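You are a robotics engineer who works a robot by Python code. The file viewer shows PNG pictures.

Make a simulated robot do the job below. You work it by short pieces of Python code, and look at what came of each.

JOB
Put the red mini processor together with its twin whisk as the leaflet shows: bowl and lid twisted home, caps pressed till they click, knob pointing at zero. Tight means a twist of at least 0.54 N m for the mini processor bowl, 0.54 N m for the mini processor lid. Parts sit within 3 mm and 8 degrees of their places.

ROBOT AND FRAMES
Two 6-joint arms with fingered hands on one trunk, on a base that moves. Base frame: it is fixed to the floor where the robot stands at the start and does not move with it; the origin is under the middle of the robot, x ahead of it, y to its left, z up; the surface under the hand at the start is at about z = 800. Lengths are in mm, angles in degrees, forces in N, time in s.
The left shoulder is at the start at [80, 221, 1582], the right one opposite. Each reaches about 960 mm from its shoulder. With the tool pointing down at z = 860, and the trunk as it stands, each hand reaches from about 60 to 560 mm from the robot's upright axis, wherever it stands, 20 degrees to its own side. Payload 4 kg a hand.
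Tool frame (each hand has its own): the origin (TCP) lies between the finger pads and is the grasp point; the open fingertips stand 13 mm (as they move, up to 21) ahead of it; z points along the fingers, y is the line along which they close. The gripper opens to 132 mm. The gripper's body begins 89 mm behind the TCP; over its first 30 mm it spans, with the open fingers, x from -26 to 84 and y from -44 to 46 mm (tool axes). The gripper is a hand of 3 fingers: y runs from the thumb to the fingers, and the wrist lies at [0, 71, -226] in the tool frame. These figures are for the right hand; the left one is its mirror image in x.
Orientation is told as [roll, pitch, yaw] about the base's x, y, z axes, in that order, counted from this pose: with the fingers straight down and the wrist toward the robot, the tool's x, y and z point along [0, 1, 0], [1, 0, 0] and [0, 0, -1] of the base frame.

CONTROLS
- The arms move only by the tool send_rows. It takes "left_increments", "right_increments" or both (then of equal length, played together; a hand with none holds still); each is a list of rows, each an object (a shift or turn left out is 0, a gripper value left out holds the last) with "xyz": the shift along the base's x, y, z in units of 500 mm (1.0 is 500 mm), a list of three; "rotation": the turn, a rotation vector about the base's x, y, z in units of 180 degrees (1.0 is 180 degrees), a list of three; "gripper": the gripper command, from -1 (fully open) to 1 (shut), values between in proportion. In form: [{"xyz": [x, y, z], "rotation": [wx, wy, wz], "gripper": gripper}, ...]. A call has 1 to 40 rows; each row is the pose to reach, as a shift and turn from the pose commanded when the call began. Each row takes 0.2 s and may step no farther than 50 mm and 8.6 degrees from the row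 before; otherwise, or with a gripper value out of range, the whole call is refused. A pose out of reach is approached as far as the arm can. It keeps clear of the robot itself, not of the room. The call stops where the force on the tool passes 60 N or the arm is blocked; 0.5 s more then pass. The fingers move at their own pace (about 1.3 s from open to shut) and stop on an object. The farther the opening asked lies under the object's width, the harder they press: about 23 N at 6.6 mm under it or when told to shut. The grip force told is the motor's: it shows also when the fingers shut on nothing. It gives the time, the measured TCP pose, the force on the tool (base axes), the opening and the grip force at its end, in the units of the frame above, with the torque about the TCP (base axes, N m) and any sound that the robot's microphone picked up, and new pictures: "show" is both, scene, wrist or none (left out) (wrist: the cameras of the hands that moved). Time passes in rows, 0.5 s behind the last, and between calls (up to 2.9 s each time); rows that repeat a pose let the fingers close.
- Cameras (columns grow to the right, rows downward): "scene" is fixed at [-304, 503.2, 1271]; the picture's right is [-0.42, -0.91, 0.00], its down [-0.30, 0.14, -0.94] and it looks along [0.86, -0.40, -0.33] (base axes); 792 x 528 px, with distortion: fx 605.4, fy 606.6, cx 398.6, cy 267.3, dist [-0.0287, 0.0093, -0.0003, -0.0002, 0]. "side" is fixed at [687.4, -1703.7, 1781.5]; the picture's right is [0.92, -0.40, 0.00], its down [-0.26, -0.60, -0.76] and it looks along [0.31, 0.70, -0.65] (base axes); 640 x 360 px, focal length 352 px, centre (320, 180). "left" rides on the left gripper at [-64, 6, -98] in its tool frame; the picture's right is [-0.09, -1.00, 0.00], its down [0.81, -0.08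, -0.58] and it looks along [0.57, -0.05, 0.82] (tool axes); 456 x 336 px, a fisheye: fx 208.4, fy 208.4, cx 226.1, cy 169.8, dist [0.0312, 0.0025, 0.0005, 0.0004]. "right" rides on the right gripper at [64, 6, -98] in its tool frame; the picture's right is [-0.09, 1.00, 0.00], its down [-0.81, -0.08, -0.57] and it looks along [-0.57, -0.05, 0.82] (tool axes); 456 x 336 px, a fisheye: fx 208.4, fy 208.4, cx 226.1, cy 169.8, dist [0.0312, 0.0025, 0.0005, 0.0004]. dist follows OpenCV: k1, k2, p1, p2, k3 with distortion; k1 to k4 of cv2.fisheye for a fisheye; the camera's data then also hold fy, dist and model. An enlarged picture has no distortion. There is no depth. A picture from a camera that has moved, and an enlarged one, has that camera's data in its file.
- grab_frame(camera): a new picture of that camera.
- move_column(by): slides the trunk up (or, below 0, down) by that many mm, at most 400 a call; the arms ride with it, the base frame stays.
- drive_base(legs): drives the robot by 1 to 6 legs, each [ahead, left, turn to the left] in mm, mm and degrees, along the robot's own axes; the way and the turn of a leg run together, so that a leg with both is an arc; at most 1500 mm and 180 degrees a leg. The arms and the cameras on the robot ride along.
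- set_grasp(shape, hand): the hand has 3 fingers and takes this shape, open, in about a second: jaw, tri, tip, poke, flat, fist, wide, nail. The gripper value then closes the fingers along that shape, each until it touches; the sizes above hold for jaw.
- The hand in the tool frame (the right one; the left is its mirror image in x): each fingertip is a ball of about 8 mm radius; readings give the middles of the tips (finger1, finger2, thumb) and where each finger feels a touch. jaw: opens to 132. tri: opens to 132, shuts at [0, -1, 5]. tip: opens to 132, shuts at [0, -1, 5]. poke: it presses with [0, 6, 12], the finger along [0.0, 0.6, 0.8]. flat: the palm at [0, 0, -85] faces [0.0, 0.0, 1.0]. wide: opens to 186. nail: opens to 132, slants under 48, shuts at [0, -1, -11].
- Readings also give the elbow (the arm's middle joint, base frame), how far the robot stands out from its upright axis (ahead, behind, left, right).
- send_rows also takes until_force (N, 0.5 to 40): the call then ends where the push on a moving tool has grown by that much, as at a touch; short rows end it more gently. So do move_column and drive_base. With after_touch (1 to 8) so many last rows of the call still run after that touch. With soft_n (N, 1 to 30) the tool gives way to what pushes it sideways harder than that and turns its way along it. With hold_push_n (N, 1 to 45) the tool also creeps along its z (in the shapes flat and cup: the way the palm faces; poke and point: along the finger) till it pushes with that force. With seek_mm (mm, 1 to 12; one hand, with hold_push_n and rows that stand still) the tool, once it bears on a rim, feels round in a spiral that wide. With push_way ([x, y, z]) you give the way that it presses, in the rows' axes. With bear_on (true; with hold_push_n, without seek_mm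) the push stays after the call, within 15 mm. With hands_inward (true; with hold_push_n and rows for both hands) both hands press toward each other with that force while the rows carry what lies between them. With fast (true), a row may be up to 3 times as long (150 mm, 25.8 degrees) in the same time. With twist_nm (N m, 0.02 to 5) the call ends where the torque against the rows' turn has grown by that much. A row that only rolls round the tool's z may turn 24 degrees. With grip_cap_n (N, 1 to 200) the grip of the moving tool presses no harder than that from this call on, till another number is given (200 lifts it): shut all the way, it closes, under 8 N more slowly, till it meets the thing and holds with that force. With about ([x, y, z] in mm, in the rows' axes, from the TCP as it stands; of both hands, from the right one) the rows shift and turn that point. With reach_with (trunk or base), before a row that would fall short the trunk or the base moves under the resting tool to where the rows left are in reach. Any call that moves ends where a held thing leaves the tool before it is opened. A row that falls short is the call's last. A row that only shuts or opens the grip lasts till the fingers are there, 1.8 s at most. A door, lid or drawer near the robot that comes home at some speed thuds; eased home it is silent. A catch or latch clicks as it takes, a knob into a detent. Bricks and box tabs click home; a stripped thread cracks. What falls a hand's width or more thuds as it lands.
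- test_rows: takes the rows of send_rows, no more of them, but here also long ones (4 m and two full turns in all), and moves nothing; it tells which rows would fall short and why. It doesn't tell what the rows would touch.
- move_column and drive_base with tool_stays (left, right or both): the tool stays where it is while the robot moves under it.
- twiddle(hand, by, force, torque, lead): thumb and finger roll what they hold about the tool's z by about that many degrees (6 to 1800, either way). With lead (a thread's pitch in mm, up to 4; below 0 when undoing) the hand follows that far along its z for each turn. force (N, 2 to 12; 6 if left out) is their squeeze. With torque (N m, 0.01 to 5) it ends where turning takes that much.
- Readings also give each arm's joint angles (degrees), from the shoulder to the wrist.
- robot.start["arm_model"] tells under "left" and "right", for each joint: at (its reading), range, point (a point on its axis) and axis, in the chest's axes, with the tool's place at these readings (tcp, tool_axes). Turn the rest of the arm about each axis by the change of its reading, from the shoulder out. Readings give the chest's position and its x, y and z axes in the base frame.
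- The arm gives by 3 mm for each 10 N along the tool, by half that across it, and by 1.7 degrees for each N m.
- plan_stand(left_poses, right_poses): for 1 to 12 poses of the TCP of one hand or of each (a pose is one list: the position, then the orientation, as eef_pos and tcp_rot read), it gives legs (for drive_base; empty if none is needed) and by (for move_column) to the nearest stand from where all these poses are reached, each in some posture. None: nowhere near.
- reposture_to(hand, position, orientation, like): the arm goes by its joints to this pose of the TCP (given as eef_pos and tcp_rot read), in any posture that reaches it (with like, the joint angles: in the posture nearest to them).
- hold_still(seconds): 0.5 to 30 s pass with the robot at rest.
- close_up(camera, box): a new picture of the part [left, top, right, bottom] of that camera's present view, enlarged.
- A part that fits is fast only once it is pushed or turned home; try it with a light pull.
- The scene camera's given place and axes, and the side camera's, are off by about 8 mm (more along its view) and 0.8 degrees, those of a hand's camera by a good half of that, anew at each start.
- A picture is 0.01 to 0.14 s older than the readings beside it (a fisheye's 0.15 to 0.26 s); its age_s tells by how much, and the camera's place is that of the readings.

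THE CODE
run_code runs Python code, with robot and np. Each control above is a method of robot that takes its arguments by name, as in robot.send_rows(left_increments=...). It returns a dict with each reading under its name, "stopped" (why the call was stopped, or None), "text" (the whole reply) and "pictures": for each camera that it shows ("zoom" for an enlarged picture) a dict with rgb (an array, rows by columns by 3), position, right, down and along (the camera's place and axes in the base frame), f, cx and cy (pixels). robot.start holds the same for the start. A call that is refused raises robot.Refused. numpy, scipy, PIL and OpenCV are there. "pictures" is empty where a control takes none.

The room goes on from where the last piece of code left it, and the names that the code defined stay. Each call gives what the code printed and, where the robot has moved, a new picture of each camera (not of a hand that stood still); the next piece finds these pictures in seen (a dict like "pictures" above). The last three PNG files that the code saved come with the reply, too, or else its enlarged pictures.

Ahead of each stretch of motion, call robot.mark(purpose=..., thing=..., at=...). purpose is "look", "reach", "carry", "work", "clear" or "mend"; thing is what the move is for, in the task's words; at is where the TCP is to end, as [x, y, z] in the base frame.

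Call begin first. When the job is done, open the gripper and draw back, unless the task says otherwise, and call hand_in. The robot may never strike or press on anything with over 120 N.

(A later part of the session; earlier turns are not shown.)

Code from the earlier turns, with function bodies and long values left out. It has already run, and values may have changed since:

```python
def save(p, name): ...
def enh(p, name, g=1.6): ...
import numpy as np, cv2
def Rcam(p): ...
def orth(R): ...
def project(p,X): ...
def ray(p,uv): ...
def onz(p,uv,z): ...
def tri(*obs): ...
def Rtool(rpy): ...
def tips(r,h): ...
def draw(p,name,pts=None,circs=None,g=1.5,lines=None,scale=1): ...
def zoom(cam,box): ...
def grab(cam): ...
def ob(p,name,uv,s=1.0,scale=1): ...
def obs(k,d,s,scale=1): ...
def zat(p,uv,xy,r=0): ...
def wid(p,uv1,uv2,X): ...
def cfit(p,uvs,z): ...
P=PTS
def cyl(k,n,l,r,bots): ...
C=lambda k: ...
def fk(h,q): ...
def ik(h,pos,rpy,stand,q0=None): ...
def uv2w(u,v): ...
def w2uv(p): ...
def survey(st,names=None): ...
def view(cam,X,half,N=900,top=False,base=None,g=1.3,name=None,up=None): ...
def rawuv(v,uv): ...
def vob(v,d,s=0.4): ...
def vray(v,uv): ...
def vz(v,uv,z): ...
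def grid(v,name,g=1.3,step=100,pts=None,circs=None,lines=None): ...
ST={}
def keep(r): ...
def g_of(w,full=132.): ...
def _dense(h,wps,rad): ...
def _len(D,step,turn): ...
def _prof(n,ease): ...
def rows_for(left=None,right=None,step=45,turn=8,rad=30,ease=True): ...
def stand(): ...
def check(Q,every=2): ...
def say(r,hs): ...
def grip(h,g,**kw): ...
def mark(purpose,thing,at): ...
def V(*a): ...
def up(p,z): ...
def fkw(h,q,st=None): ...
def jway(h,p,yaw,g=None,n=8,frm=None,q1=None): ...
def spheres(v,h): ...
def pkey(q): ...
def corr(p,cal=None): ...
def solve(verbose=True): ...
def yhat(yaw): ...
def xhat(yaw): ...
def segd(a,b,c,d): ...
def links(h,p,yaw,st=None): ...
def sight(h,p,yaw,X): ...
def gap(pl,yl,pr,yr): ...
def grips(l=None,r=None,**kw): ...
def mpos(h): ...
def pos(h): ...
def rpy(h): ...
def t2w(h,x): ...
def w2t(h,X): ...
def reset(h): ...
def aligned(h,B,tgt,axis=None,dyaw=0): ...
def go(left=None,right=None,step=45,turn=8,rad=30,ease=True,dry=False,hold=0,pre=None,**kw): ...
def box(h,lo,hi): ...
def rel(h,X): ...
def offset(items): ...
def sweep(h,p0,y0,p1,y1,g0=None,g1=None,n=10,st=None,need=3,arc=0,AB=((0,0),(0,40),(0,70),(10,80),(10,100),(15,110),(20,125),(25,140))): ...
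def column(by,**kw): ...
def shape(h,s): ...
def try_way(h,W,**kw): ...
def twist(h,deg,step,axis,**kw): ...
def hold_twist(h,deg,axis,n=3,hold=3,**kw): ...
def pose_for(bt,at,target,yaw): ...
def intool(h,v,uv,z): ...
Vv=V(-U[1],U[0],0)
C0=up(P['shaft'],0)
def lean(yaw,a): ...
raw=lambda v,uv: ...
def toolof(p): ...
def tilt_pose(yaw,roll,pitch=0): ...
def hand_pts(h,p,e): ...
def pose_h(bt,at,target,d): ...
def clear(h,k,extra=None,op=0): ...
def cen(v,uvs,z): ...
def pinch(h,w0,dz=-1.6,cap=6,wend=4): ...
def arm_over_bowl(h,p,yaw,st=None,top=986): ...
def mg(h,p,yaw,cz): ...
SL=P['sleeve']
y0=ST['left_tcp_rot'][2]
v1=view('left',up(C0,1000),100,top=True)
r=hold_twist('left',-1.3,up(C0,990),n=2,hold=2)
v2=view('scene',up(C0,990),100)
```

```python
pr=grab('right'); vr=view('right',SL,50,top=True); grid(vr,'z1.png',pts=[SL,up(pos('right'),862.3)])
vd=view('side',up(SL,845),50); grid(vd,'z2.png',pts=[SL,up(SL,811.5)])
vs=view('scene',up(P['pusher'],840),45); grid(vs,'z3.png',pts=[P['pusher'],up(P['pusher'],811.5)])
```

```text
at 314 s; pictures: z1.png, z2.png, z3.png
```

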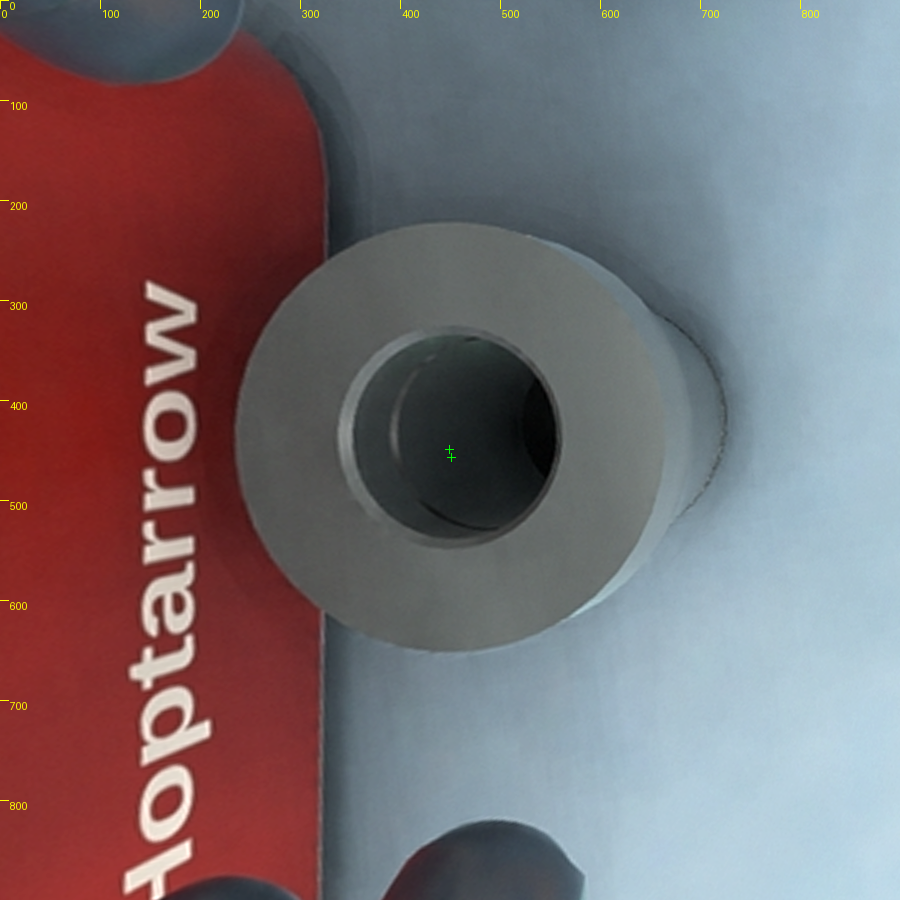

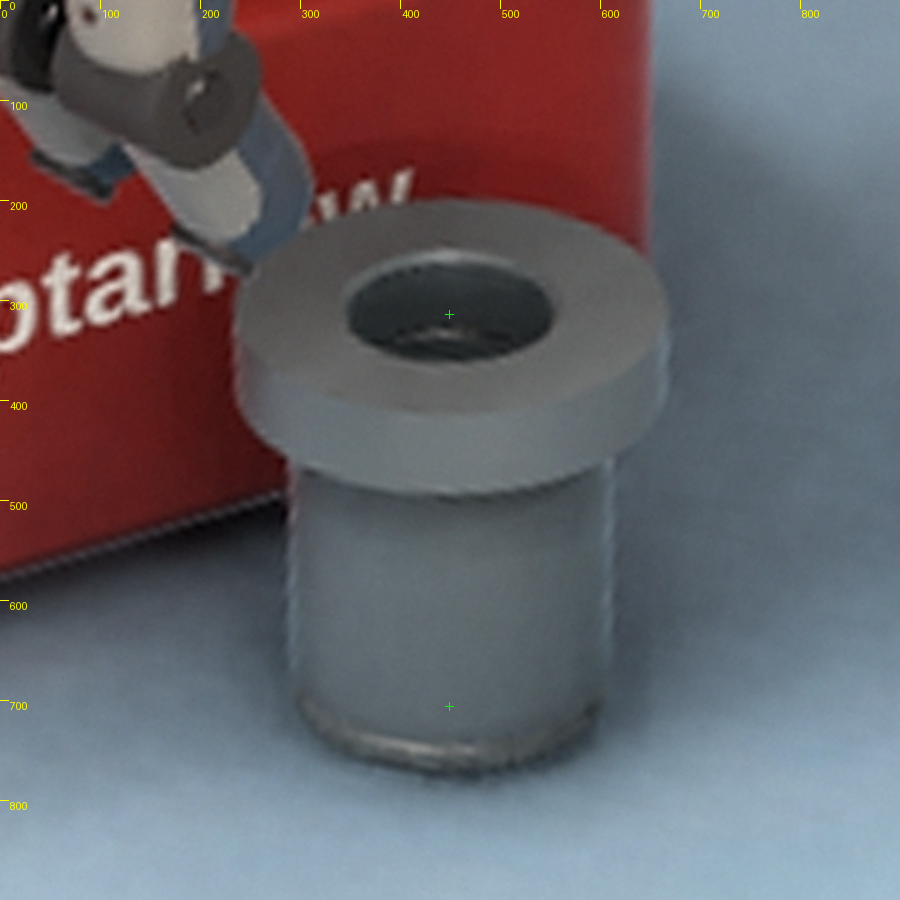

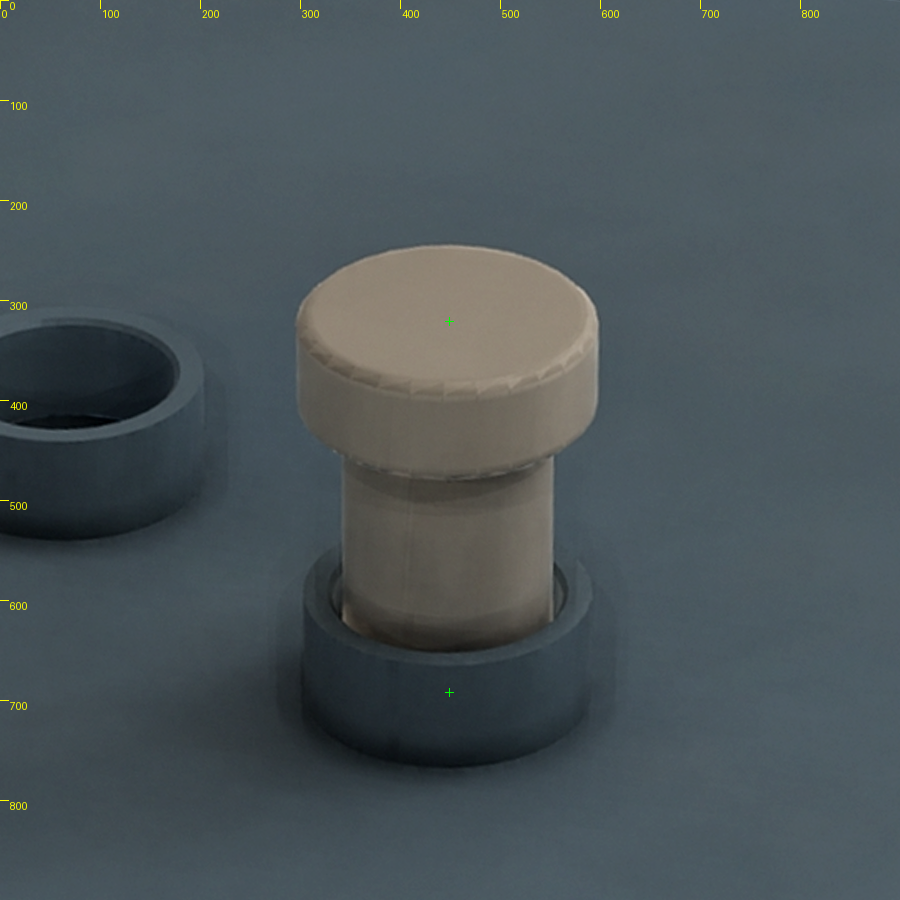

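```python
SL=0.5*(vz(vr,(450,437),862.3)+P['sleeve']); print(SL)
PU=P['pusher']; TB=up(C0+40*Vv,1041.5)
for y in (70,80,90,100,110,120): print(y,mg('left',up(PU,854),y,1580),mg('left',up(PU,900),y,1580),mg('left',up(PU,1000),y,1580),mg('left',up(TB,1105),y,1580))
for y in (-140,-130,-120,-110,-100,-90): print(y,mg('right',up(SL,1000),y,1580),mg('right',up(SL,1100),y,1580),mg('right',up(TB,1110),y,1580),mg('right',up(TB,1050),y,1580))
yp=100
p0=pos('left'); e0=rpy('left')
pathL=[(up(p0,1068),[0,0,56],g_of(165,186)),(V(600,140,1075),72,g_of(120,186)),(up(PU,965)+[10,-14,0],yp-4,g_of(50,186)),(up(PU,885),yp,g_of(46,186))]
pathR=[(up(SL,861.5)-1.2*yhat(-140),-140,g_of(62))]
go(left=pathL,right=pathR,pre={'left':(g_of(165,186),0)},dry=True)
rows,Q=rows_for(pathL,pathR)
for k in Q['left']: print(np.round(k[:7],1))
```

```text
[ 786.5  -124.64  862.32]
70 6 -9 -64 -5
80 8 0 -53 4
90 11 4 -39 10
100 15 8 -22 15
110 19 12 -5 21
120 24 18 4 26
-140 22 17 -4 -1
-130 34 26 -11 -8
-120 41 27 7 9
-110 36 22 17 20
-100 30 17 27 31
-90 23 11 25 34
left rows 14 joint margins [4, -11.4, -22.0, -18.9, -14.7, -8.8, 8, 10] end q [  22.    4.    0.   75.   31. -105.   52.]
right rows 14 joint margins [29, 30, 30, 31, 32, 32, 33, 33] end q [ 14.   3.   0.  73.  26. -42. 139.]
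left hand would fall short: row 4, 5, 6, 7, 8, 9, 10, 11, 12, 13 (row 4: joint 5 at its end (1 is at the shoulder); short by 12.0 mm and 1.0 degrees; another posture of the arm reaches the last pose; with reach_with the robot looks for a place from which the rows are in reach)
left 
[ 686.1   24.2 1022.1    0.1    0.8   52.7   -0.5]
[ 679.7   32.8 1063.6    0.     0.1   56.8   -0.7]
[ 653.7   67.8 1070.6    0.     0.    62.    -0.6]
[ 627.   103.6 1072.8    0.     0.    67.    -0.4]
[ 600.5  139.5 1071.8    0.     0.    71.8   -0.3]
[ 575.8  173.9 1057.6    0.     0.    75.8   -0.2]
[ 551.8  207.5 1040.4    0.     0.    79.6   -0.1]
[ 527.7  241.1 1023.1    0.     0.    83.3    0.1]
[ 503.7  274.7 1005.9    0.     0.    87.1    0.2]
[479.7 308.3 988.7   0.    0.   90.8   0.3]
[456.  341.4 970.2   0.    0.   94.6   0.4]
[442.7 360.  933.1   0.    0.   97.6   0.5]
[438.6 365.7 900.3   0.    0.   99.2   0.5]
[436.7 368.4 885.    0.    0.  100.    0.5]
at 314 s; pictures: scene, side
```

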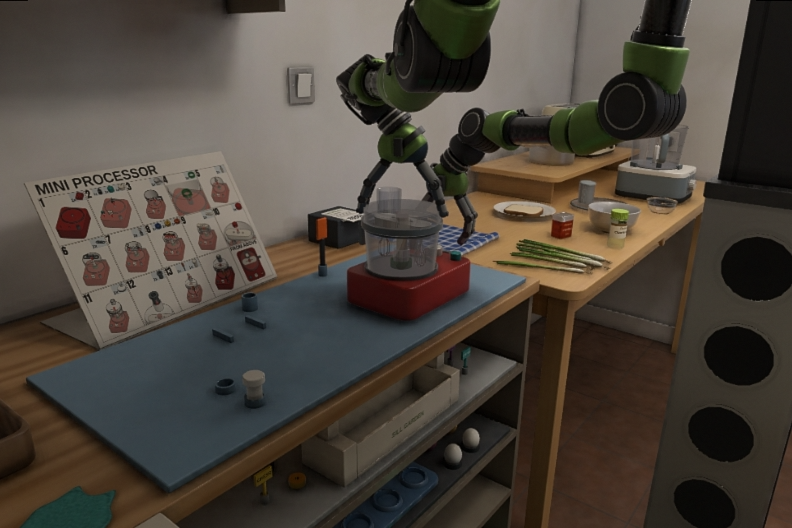

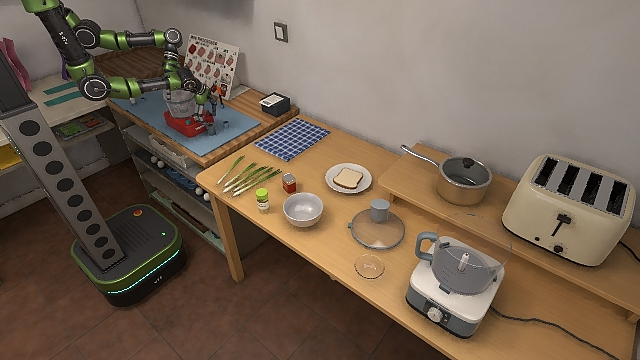

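```python
yp=125
pathL=[(up(p0,1015),[0,0,57],g_of(168,186)),(up(p0,1068),[0,0,78],g_of(165,186)),(V(655,135,1068),102,g_of(130,186)),(V(570,255,1010),120,g_of(70,186)),(up(PU,915)+[14,-10,0],yp,g_of(46,186)),(up(PU,885),yp,g_of(46,186))]
go(left=pathL,right=pathR,pre={'left':(g_of(168,186),0)},dry=True,rad=20)
rows,Q=rows_for(pathL,pathR,rad=20)
for k in Q['left']:
    w=(1-k[6])*93; th=k[:3]-(w/2+10)*yhat(k[5]); f=k[:3]+(w/2+10)*yhat(k[5])
    print(np.round(k[:7],1),'thumb/finger to tube',round(np.hypot(*(th-TB)[:2])-23-10),round(np.hypot(*(f-TB)[:2])-23-22),'to lid',round(np.hypot(*(th-C0)[:2])-73-9))
```

```text
left rows 17 joint margins [7, 9, 12, 15, 17, 20, 20, 20, 22, 22] end q [ 24.   0.   0.  80.  38. -93.  72.]
right rows 17 joint margins [29, 30, 30, 31, 31, 32, 32, 33, 33, 33] end q [ 14.   3.   0.  73.  26. -42. 139.]
every row is in reach
left 
[ 686.1   24.2 1005.     0.1    0.7   53.6   -0.6] thumb/finger to tube 75 28 to lid 2
[ 686.1   24.2 1023.9    0.     0.1   60.6   -0.8] thumb/finger to tube 88 32 to lid 12
[ 686.1   24.2 1043.3    0.     0.    68.2   -0.8] thumb/finger to tube 92 27 to lid 13
[ 685.2   27.3 1060.8    0.     0.    75.8   -0.8] thumb/finger to tube 91 23 to lid 9
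[ 679.    49.5 1068.     0.     0.    83.5   -0.7] thumb/finger to tube 67 34 to lid -16
[ 669.1   84.8 1068.     0.     0.    91.1   -0.6] thumb/finger to tube 27 61 to lid -53
[ 659.1  120.1 1067.9    0.     0.    98.8   -0.4] thumb/finger to tube -15 92 to lid -58
[ 640.1  156.  1057.8    0.     0.   105.2   -0.3] thumb/finger to tube -4 124 to lid -13
[ 617.   188.7 1042.1    0.     0.   110.    -0.1] thumb/finger to tube 43 154 to lid 34
[ 593.9  221.3 1026.3    0.     0.   114.9    0.1] thumb/finger to tube 90 185 to lid 81
[ 570.2  253.1 1009.8    0.     0.   119.5    0.2] thumb/finger to tube 137 216 to lid 128
[542.9 278.4 988.5   0.    0.  121.1   0.3] thumb/finger to tube 176 248 to lid 167
[515.1 302.6 966.3   0.    0.  122.3   0.4] thumb/finger to tube 213 280 to lid 204
[487.3 326.7 944.1   0.    0.  123.5   0.4] thumb/finger to tube 252 313 to lid 242
[459.5 350.7 921.8   0.    0.  124.6   0.5] thumb/finger to tube 290 346 to lid 281
[442.8 364.  898.    0.    0.  125.    0.5] thumb/finger to tube 312 366 to lid 302
[436.7 368.4 885.    0.    0.  125.    0.5] thumb/finger to tube 319 373 to lid 309
at 314 s; pictures: scene, side
```

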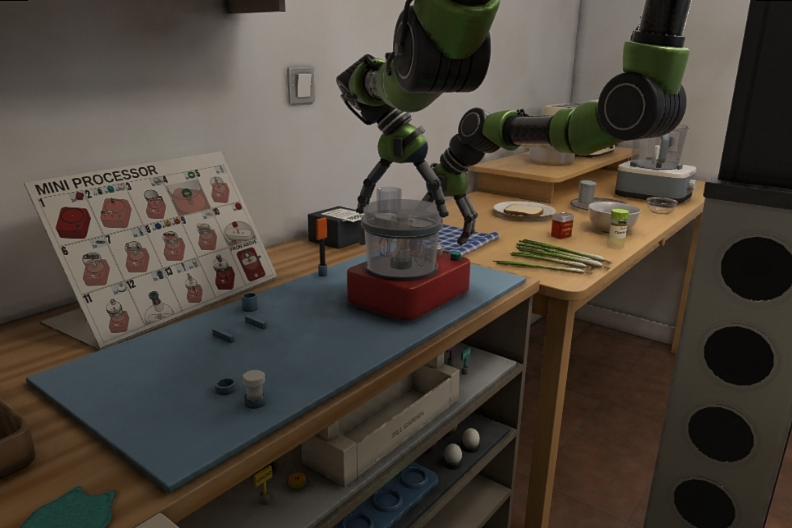

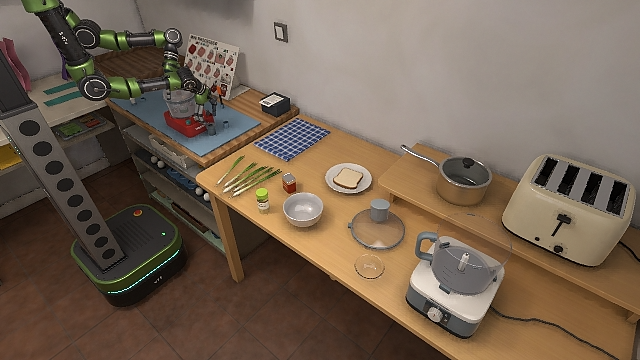

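```python
pathL=[(up(p0,1015),[0,0,57],g_of(168,186)),(up(p0,1074),[0,0,79],g_of(165,186)),(V(640,165,1076),105,g_of(120,186)),(V(565,262,1010),120,g_of(70,186)),(up(PU,915)+[14,-10,0],yp,g_of(46,186)),(up(PU,885),yp,g_of(46,186))]
mark('clear','mini processor lid',up(PU,885))
r=go(left=pathL,right=pathR,pre={'left':(g_of(168,186),0)},rad=20)
pr=grab('right'); vr=view('right',SL,50,top=True); grid(vr,'z1.png',pts=[SL,up(pos('right'),862.3)])
ps=grab('scene'); v2=view('scene',up(C0,985),105); grid(v2,'z2.png',pts=[up(C0,976.5),TB])
pl=grab('left'); vl=view('left',PU,40,top=True); grid(vl,'z3.png',pts=[PU,up(pos('left'),854.7)])
```

```text
(left est [435.75 369.15 885.35] meas-plan [-2.69  2.23  1.  ] [-0.2 -0.1 -1.4] )
  (right est [ 787.13 -123.11  861.47] meas-plan [-0.82  2.17 -0.1 ] [0.2 0.  0.2] )
left t 318.5 pos [434.0, 370.6, 886.0] rot [-0.2, -0.1, 123.6] F [-0.5, -0.3, 0.1] T [0.04, 0.01, -0.02] w 45.7 grip 0.1 tips [[-12.3, 31.1, 6.4], [11.8, 29.2, 5.3], [0.2, -32.1, 4.2]] chest z 1579.8
right t 318.5 pos [786.6, -121.7, 861.4] rot [0.2, 0.0, -139.8] F [0.3, -0.3, 0.0] T [0.0, 0.01, 0.02] w 63.1 grip 0.1 tips [[11.2, 40.0, 5.1], [-12.1, 40.1, 5.1], [-0.8, -41.3, 4.5]] chest z 1579.8
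  > left joints allow a turn about the tool's z of: [50.0, -90.0]
  > right joints allow a turn about the tool's z of: [10.0, -330.0]
at 319 s; pictures: scene, right, left, side, z1.png, z2.png, z3.png
```

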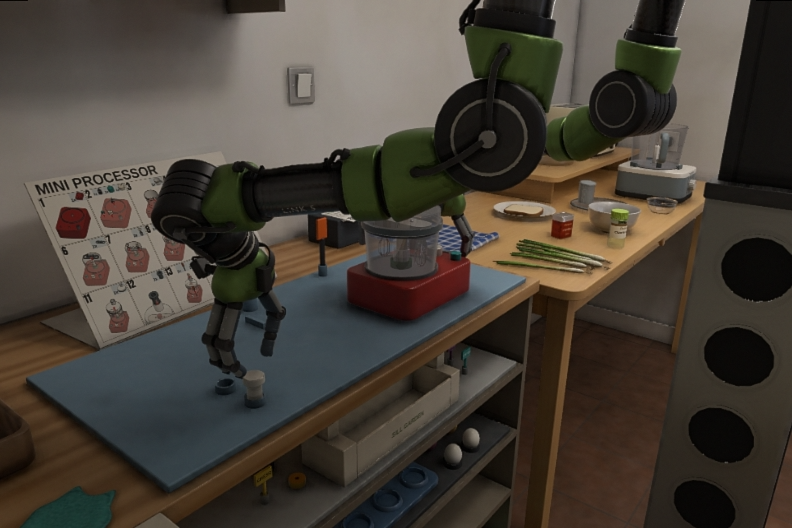

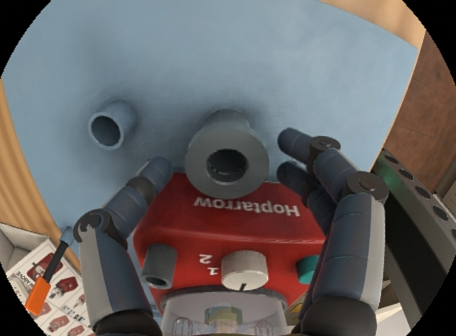

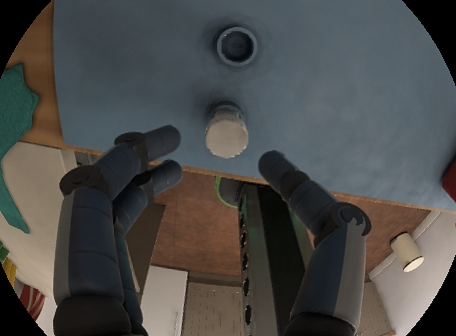

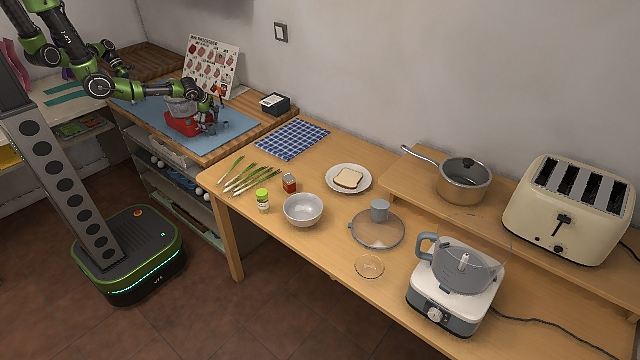

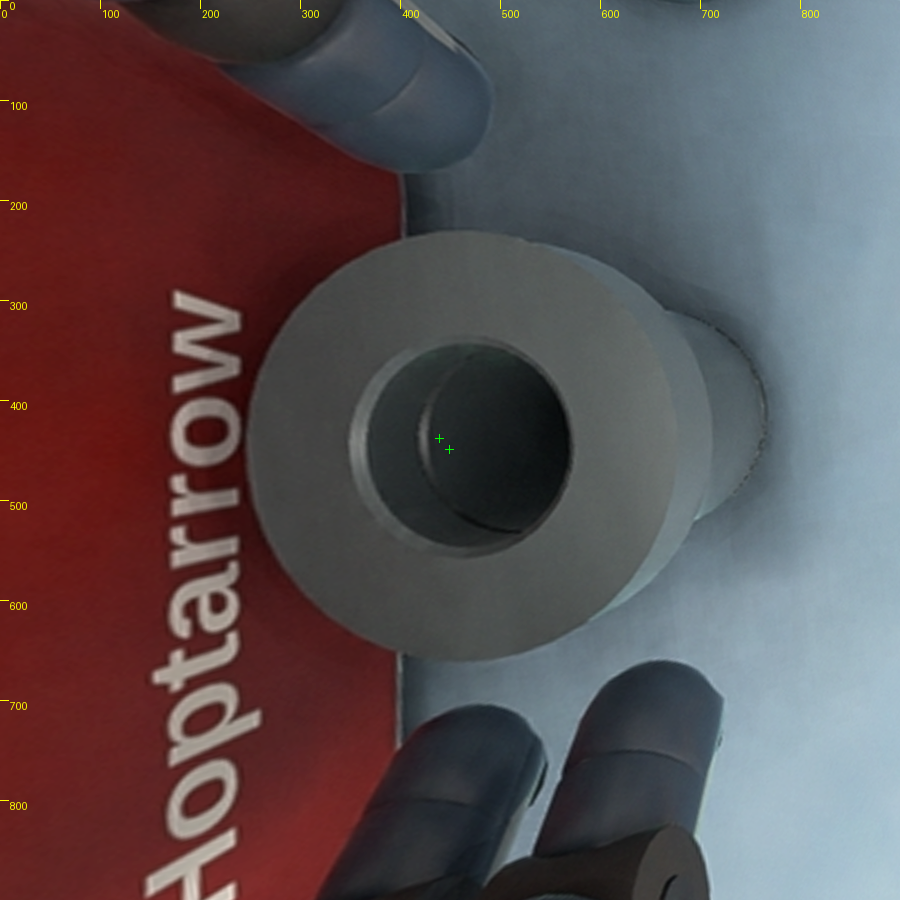

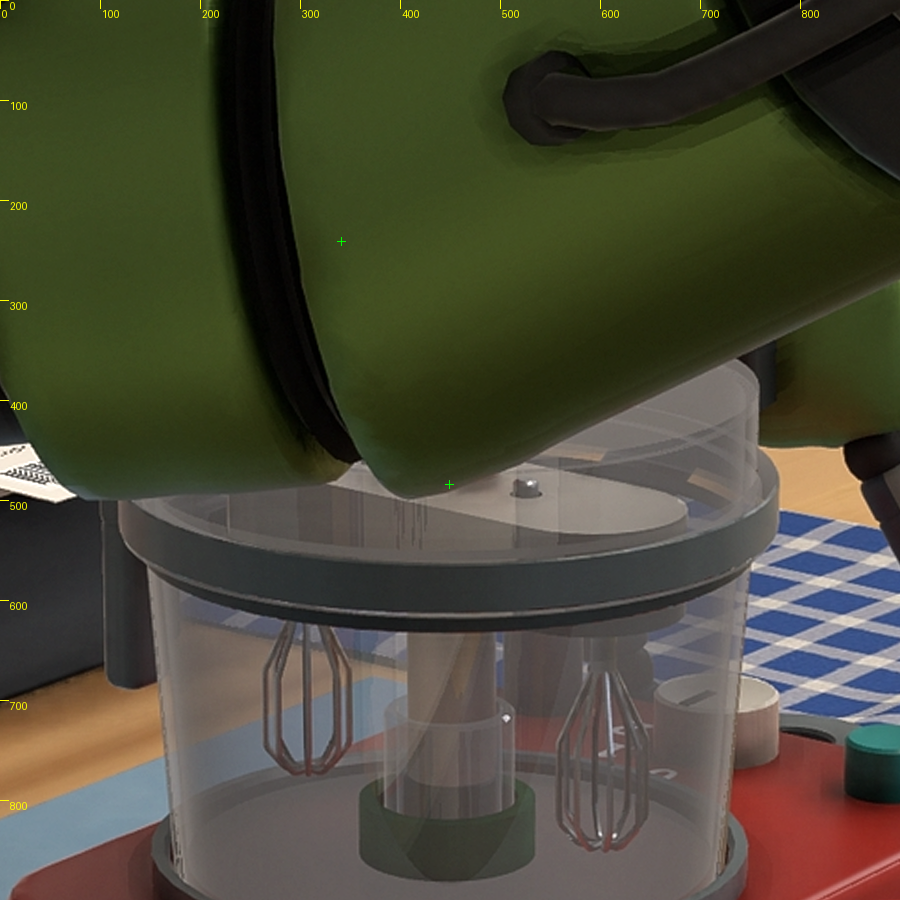

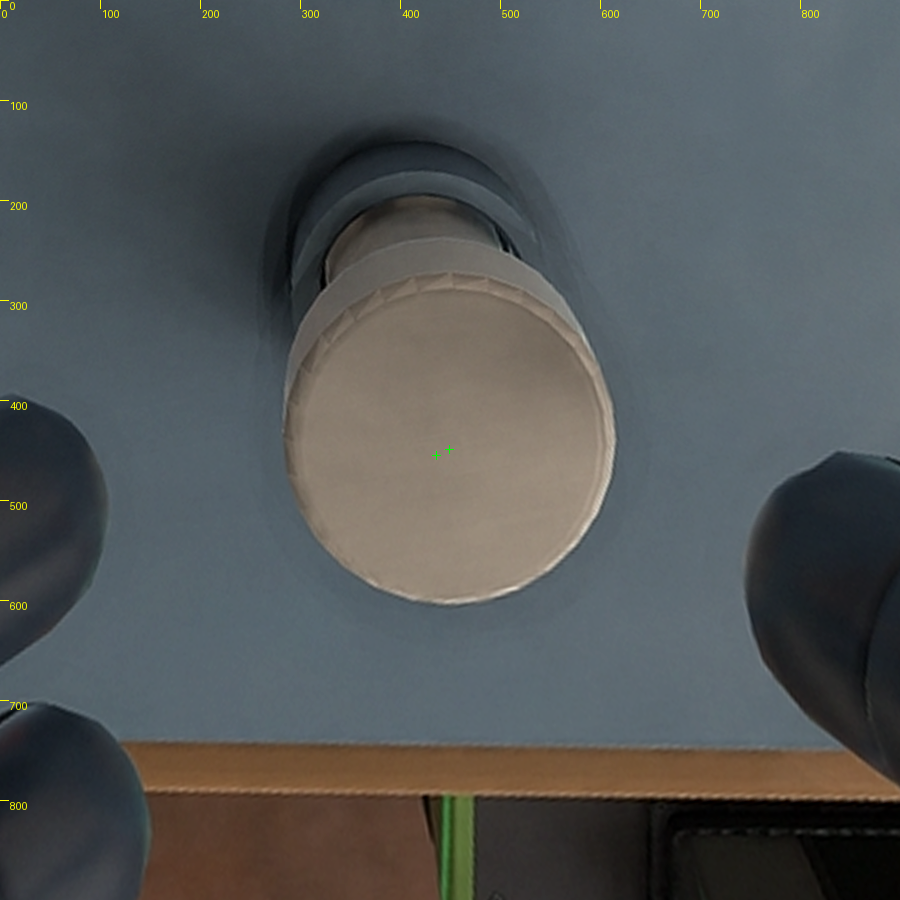

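```python
mark('reach','grey sleeve',pos('right'))
r=grips(r=g_of(34),grip_cap_n=9)
p0=pos('right')
mark('carry','grey sleeve',up(TB,1101))
r=go(right=[(p0+[0,0,25],-139.5,None)],step=13)
pr=grab('right'); vr=view('right',up(SL,887.3),50,top=True); grid(vr,'z1.png',pts=[up(pos('right'),887.3)])
vd=view('side',up(SL,870),50); grid(vd,'z2.png',pts=[up(SL,887.3),up(SL,836.5)])
```

```text
right t 319.7 pos [786.6, -121.7, 861.3] rot [0.2, 0.0, -139.8] F [-0.2, 0.7, -0.1] T [-0.01, 0.0, 0.01] w 41.2 grip 8.9 tips [[11.3, 30.0, 5.4], [-11.4, 28.1, 5.2], [0.1, -28.2, 3.7]] chest z 1579.8
  > left_mean force: [-0.14, 0.17, -0.26]
  > right_mean force: [-0.25, 0.2, -0.18]
  > right_touch: [[10.7, 23.8, 4.5], [-9.4, 21.2, 4.3], [0.8, -22.1, 4.2]]
  > right joints allow a turn about the tool's z of: [10.0, -330.0]
  (right est [ 787.08 -122.72  886.48] meas-plan [-0.13  1.11  0.03] [ 0.3  0.  -0.3] )
right t 320.6 pos [787.0, -122.0, 886.5] rot [0.3, 0.0, -139.8] F [0.3, 0.4, 0.5] T [0.01, 0.02, 0.03] w 41.2 grip 8.9 tips [[11.8, 29.0, 4.6], [-11.4, 28.1, 5.2], [-0.2, -28.2, 3.4]] chest z 1579.8
  > right_touch: [[10.3, 23.5, 4.9], [-8.7, 21.7, 5.2], [1.0, -21.6, 4.0]]
  > right joints allow a turn about the tool's z of: [10.0, -330.0]
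at 321 s; pictures: scene, right, side, z1.png, z2.png
```

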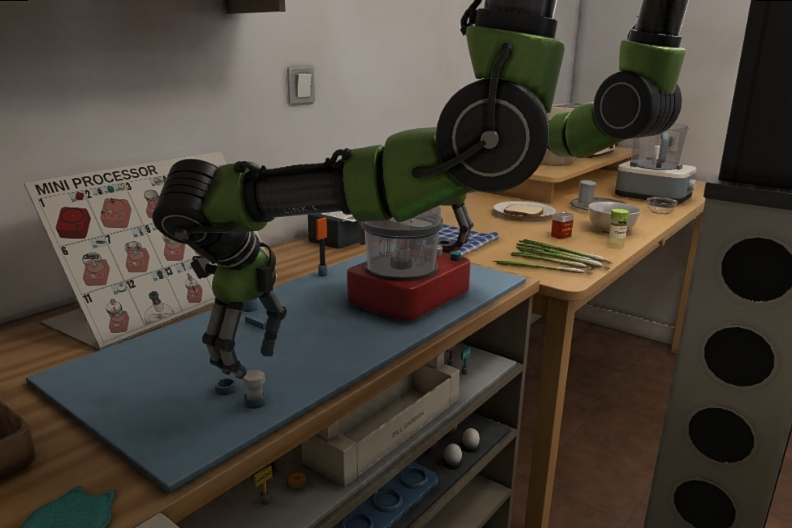

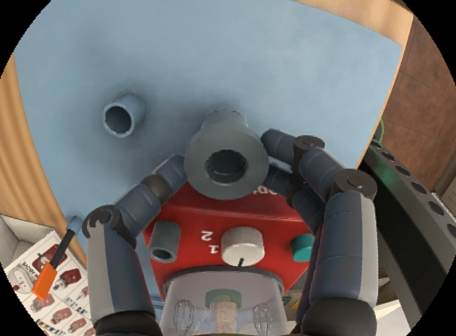

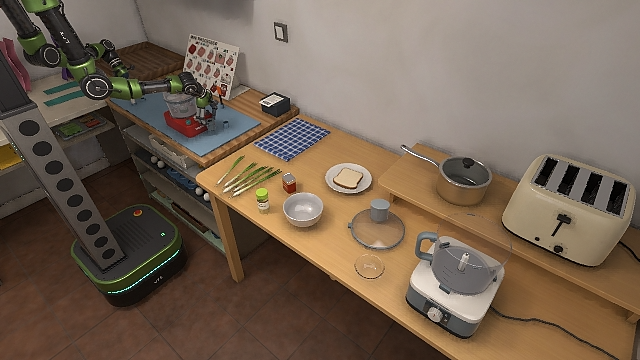

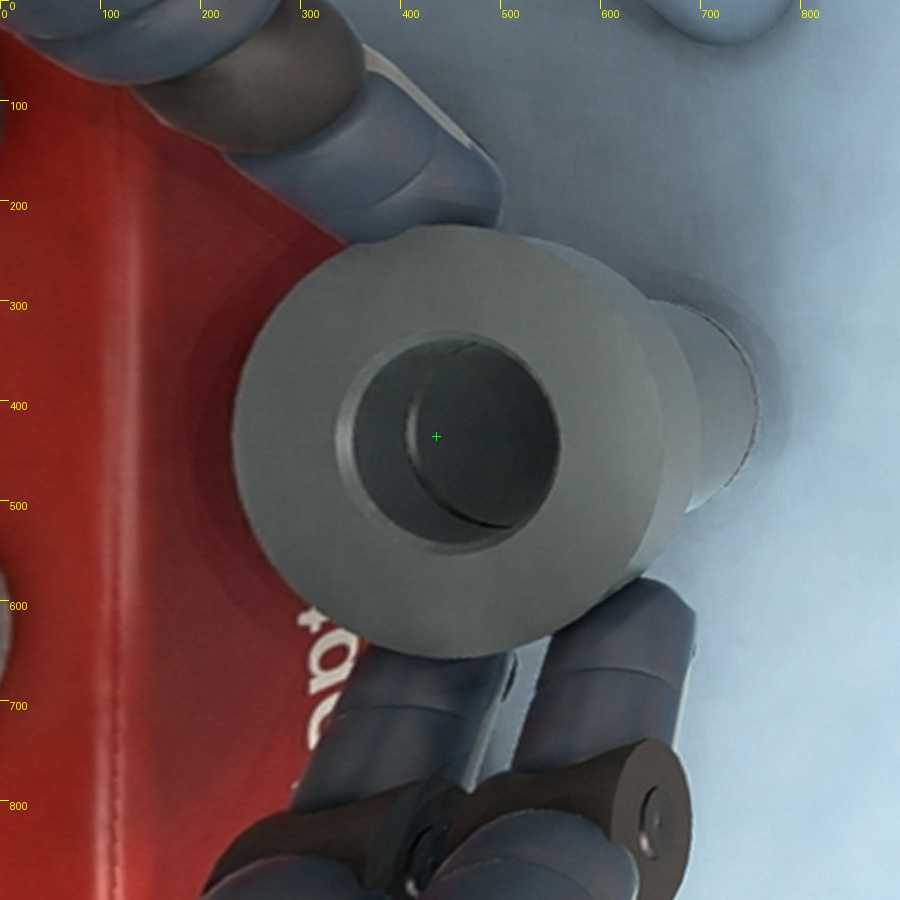

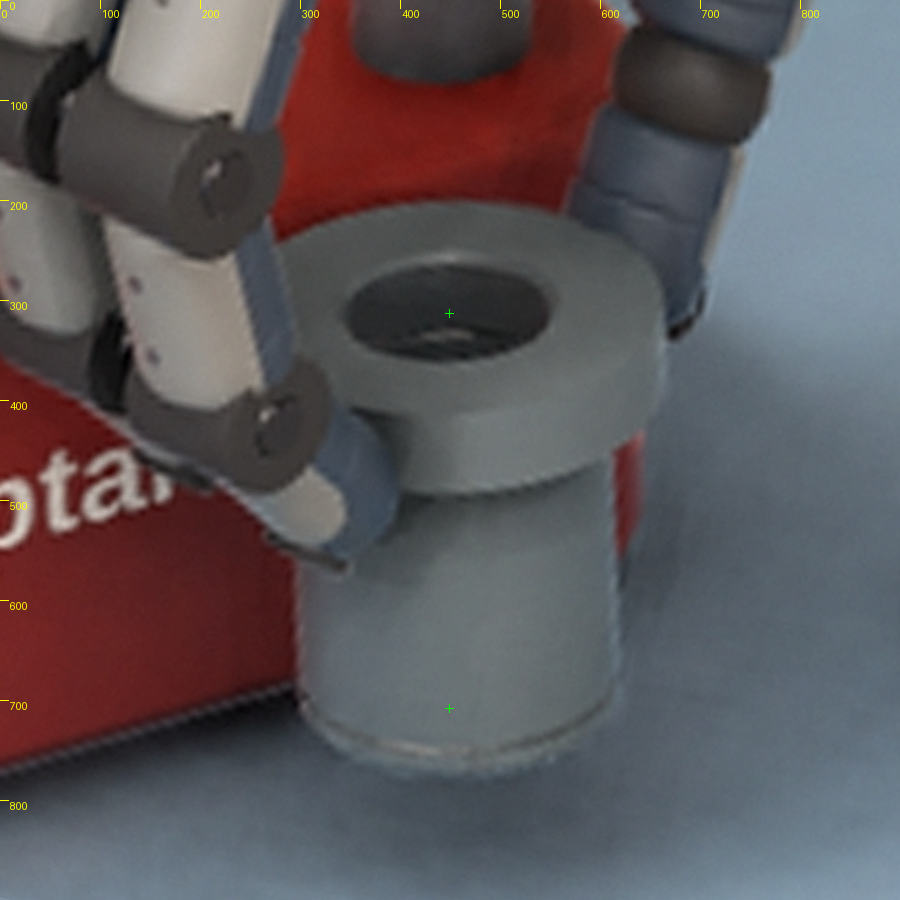

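```python
ysl=-100
hs=up(TB,1101)-1.6*xhat(ysl)+0.3*yhat(ysl)
p0=pos('right')
pathR=[(up(p0,965),-130,None),(V(770,-90,1070),-114,None),(V(705,10,1112),-104,None),(up(hs,1110)+[5,-8,0],ysl,None),(hs,ysl,None)]
PU=0.5*(vz(vl,(448,440),854.7)+P['pusher']); print(PU)
pathL=[(up(PU,854)-1.8*yhat(yp),yp,g_of(42,186))]
go(left=pathL,right=pathR,dry=True)
r=go(left=pathL,right=pathR,step=40)
pr=grab('right'); vr=view('right',up(TB,1050),45); grid(vr,'z1.png',pts=[TB])
vd=view('side',up(TB,1055),55); grid(vd,'z2.png',pts=[TB])
vs=view('scene',up(TB,1055),55); grid(vs,'z3.png',pts=[TB])
```

```text
[437.04 368.63 854.68]
left rows 10 joint margins [22, 23, 25, 26, 27, 27] end q [ 24.   2.   0.  73.  38. -88.  68.]
right rows 10 joint margins [33, 37, 31, 28, 28, 27] end q [-13.   3.   0. 114.  24. -84. 145.]
every row is in reach
left 
  (left est [437.49 367.84 854.07] meas-plan [-1.68  1.94  0.2 ] [-0.2 -0.1 -0.9] )
  (right est [ 667.39   61.67 1101.21] meas-plan [1.24 0.97 0.6 ] [-0.1  0.1  0.1] )
left t 323.2 pos [436.4, 369.1, 854.2] rot [-0.2, -0.1, 124.1] F [-0.8, 0.1, -1.3] T [0.01, 0.03, 0.0] w 43.9 grip 0.1 tips [[-12.7, 29.7, 5.4], [11.8, 29.2, 5.3], [-0.5, -30.7, 4.1]] chest z 1579.1
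right t 323.2 pos [668.2, 62.3, 1101.6] rot [-0.1, 0.1, -99.9] F [0.0, 0.1, 0.0] T [-0.03, 0.0, -0.01] w 41.1 grip 9.6 tips [[11.8, 29.0, 4.6], [-11.4, 28.1, 5.2], [-0.2, -28.2, 3.4]] chest z 1579.1
  > right_touch: [[11.1, 23.0, 4.8], [-9.3, 22.3, 4.7], [0.7, -21.6, 4.7]]
  > left joints allow a turn about the tool's z of: [260.0, -90.0]
  > right joints allow a turn about the tool's z of: [20.0, -50.0]
at 323 s; pictures: scene, right, left, side, z1.png, z2.png, z3.png
```

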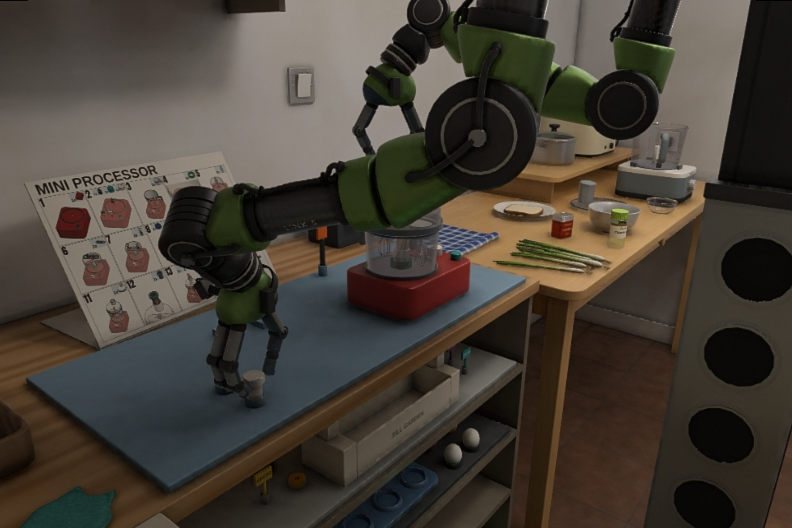

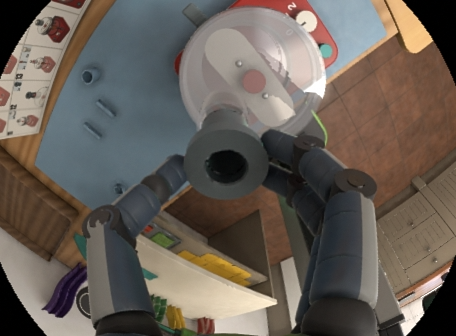

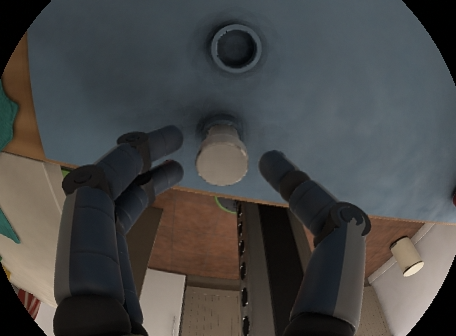

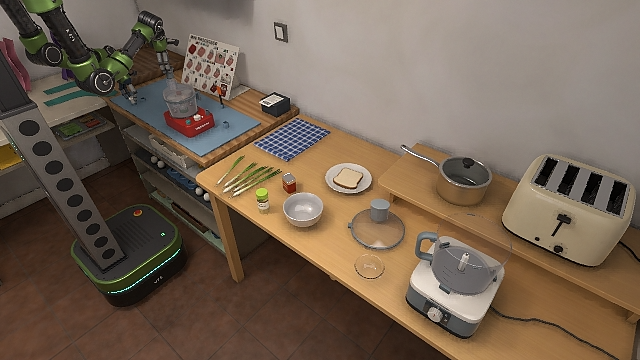

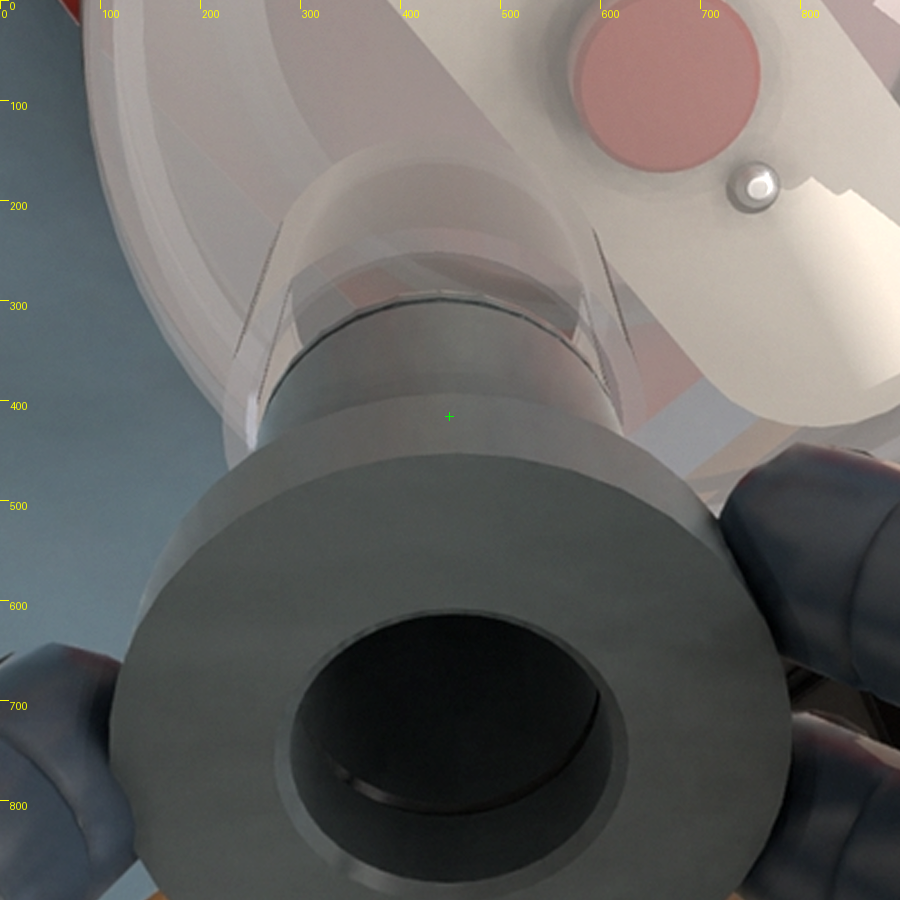

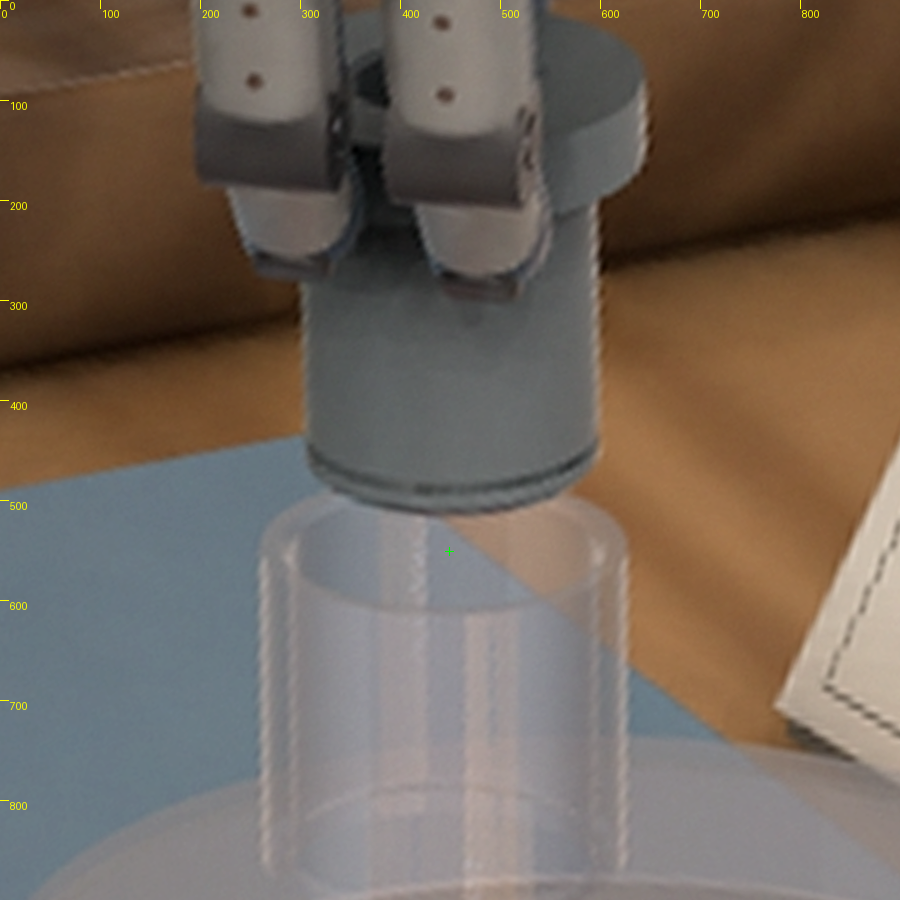

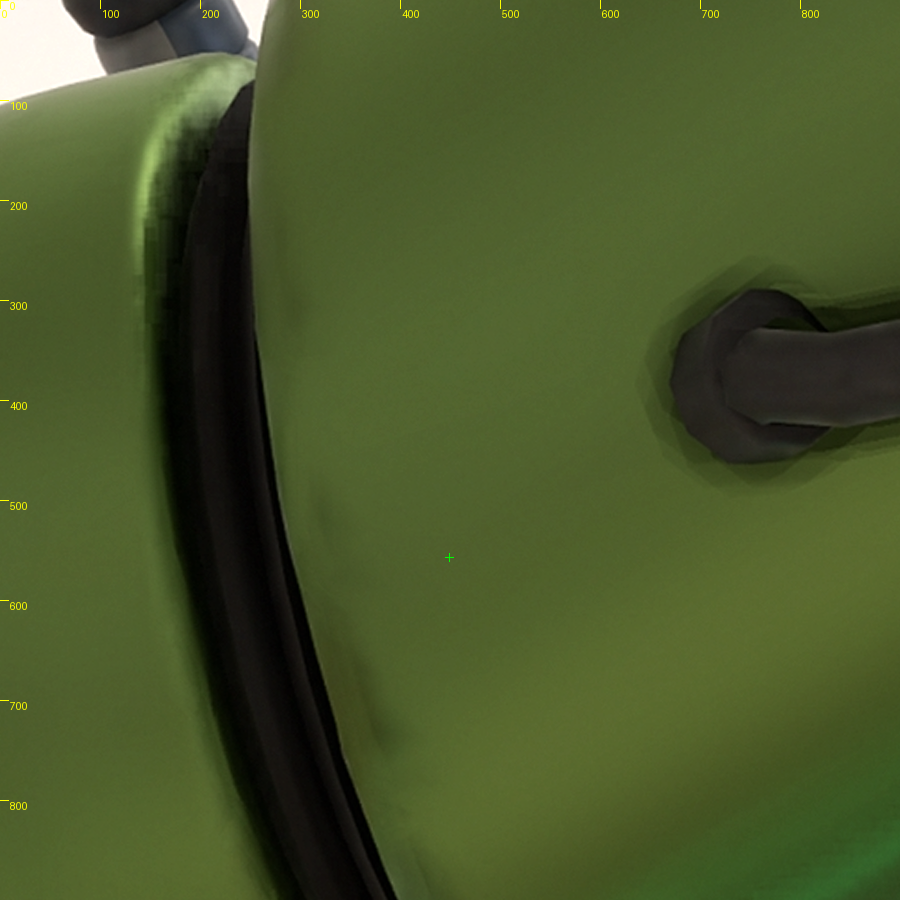

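```python
p0=pos('right'); d=-1.4*yhat(ysl)-1.2*xhat(ysl); print(d); e=lean(ysl,1.2)
mark('carry','grey sleeve',up(p0+d,1051))
r=go(right=[(p0+d+[0,0,-5],e,None),(up(p0+d,1047),e,None)],step=5,rad=1,until_force=4)
pr=grab('right'); vr=view('right',up(TB,1045),45); grid(vr,'z1.png',pts=[TB])
vd=view('side',up(TB,1030),55); grid(vd,'z2.png',pts=[TB])
```

```text
[-0.94  1.59 -0.  ]
  (right off plan by [0.55 0.65 2.2 ] [-0.1  0.2  0.2] )
STOPPED: stopped in row 13 (right hand): the force on the tool changed by as much as was asked; the commanded pose now lies on the row's line, as far along as the tool got
right t 326.6 pos [667.0, 63.9, 1049.2] rot [-0.1, -1.0, -99.8] F [-0.7, -1.8, 1.7] T [0.01, -0.01, 0.01] w 41.1 grip 8.9 tips [[11.8, 29.0, 4.6], [-12.0, 26.8, 3.4], [-0.2, -28.8, 3.6]] chest z 1579.0
  > right_touch: [[11.8, 22.9, 5.0], [-9.2, 21.2, 4.0], [0.7, -22.2, 4.8]]
  > right joints allow a turn about the tool's z of: [20.0, -60.0]
  > stopped in row 13 (right hand): the force on the tool changed by as much as was asked; the commanded pose now lies on the row's line, as far along as the tool got
at 327 s; pictures: scene, right, side, z1.png, z2.png
```

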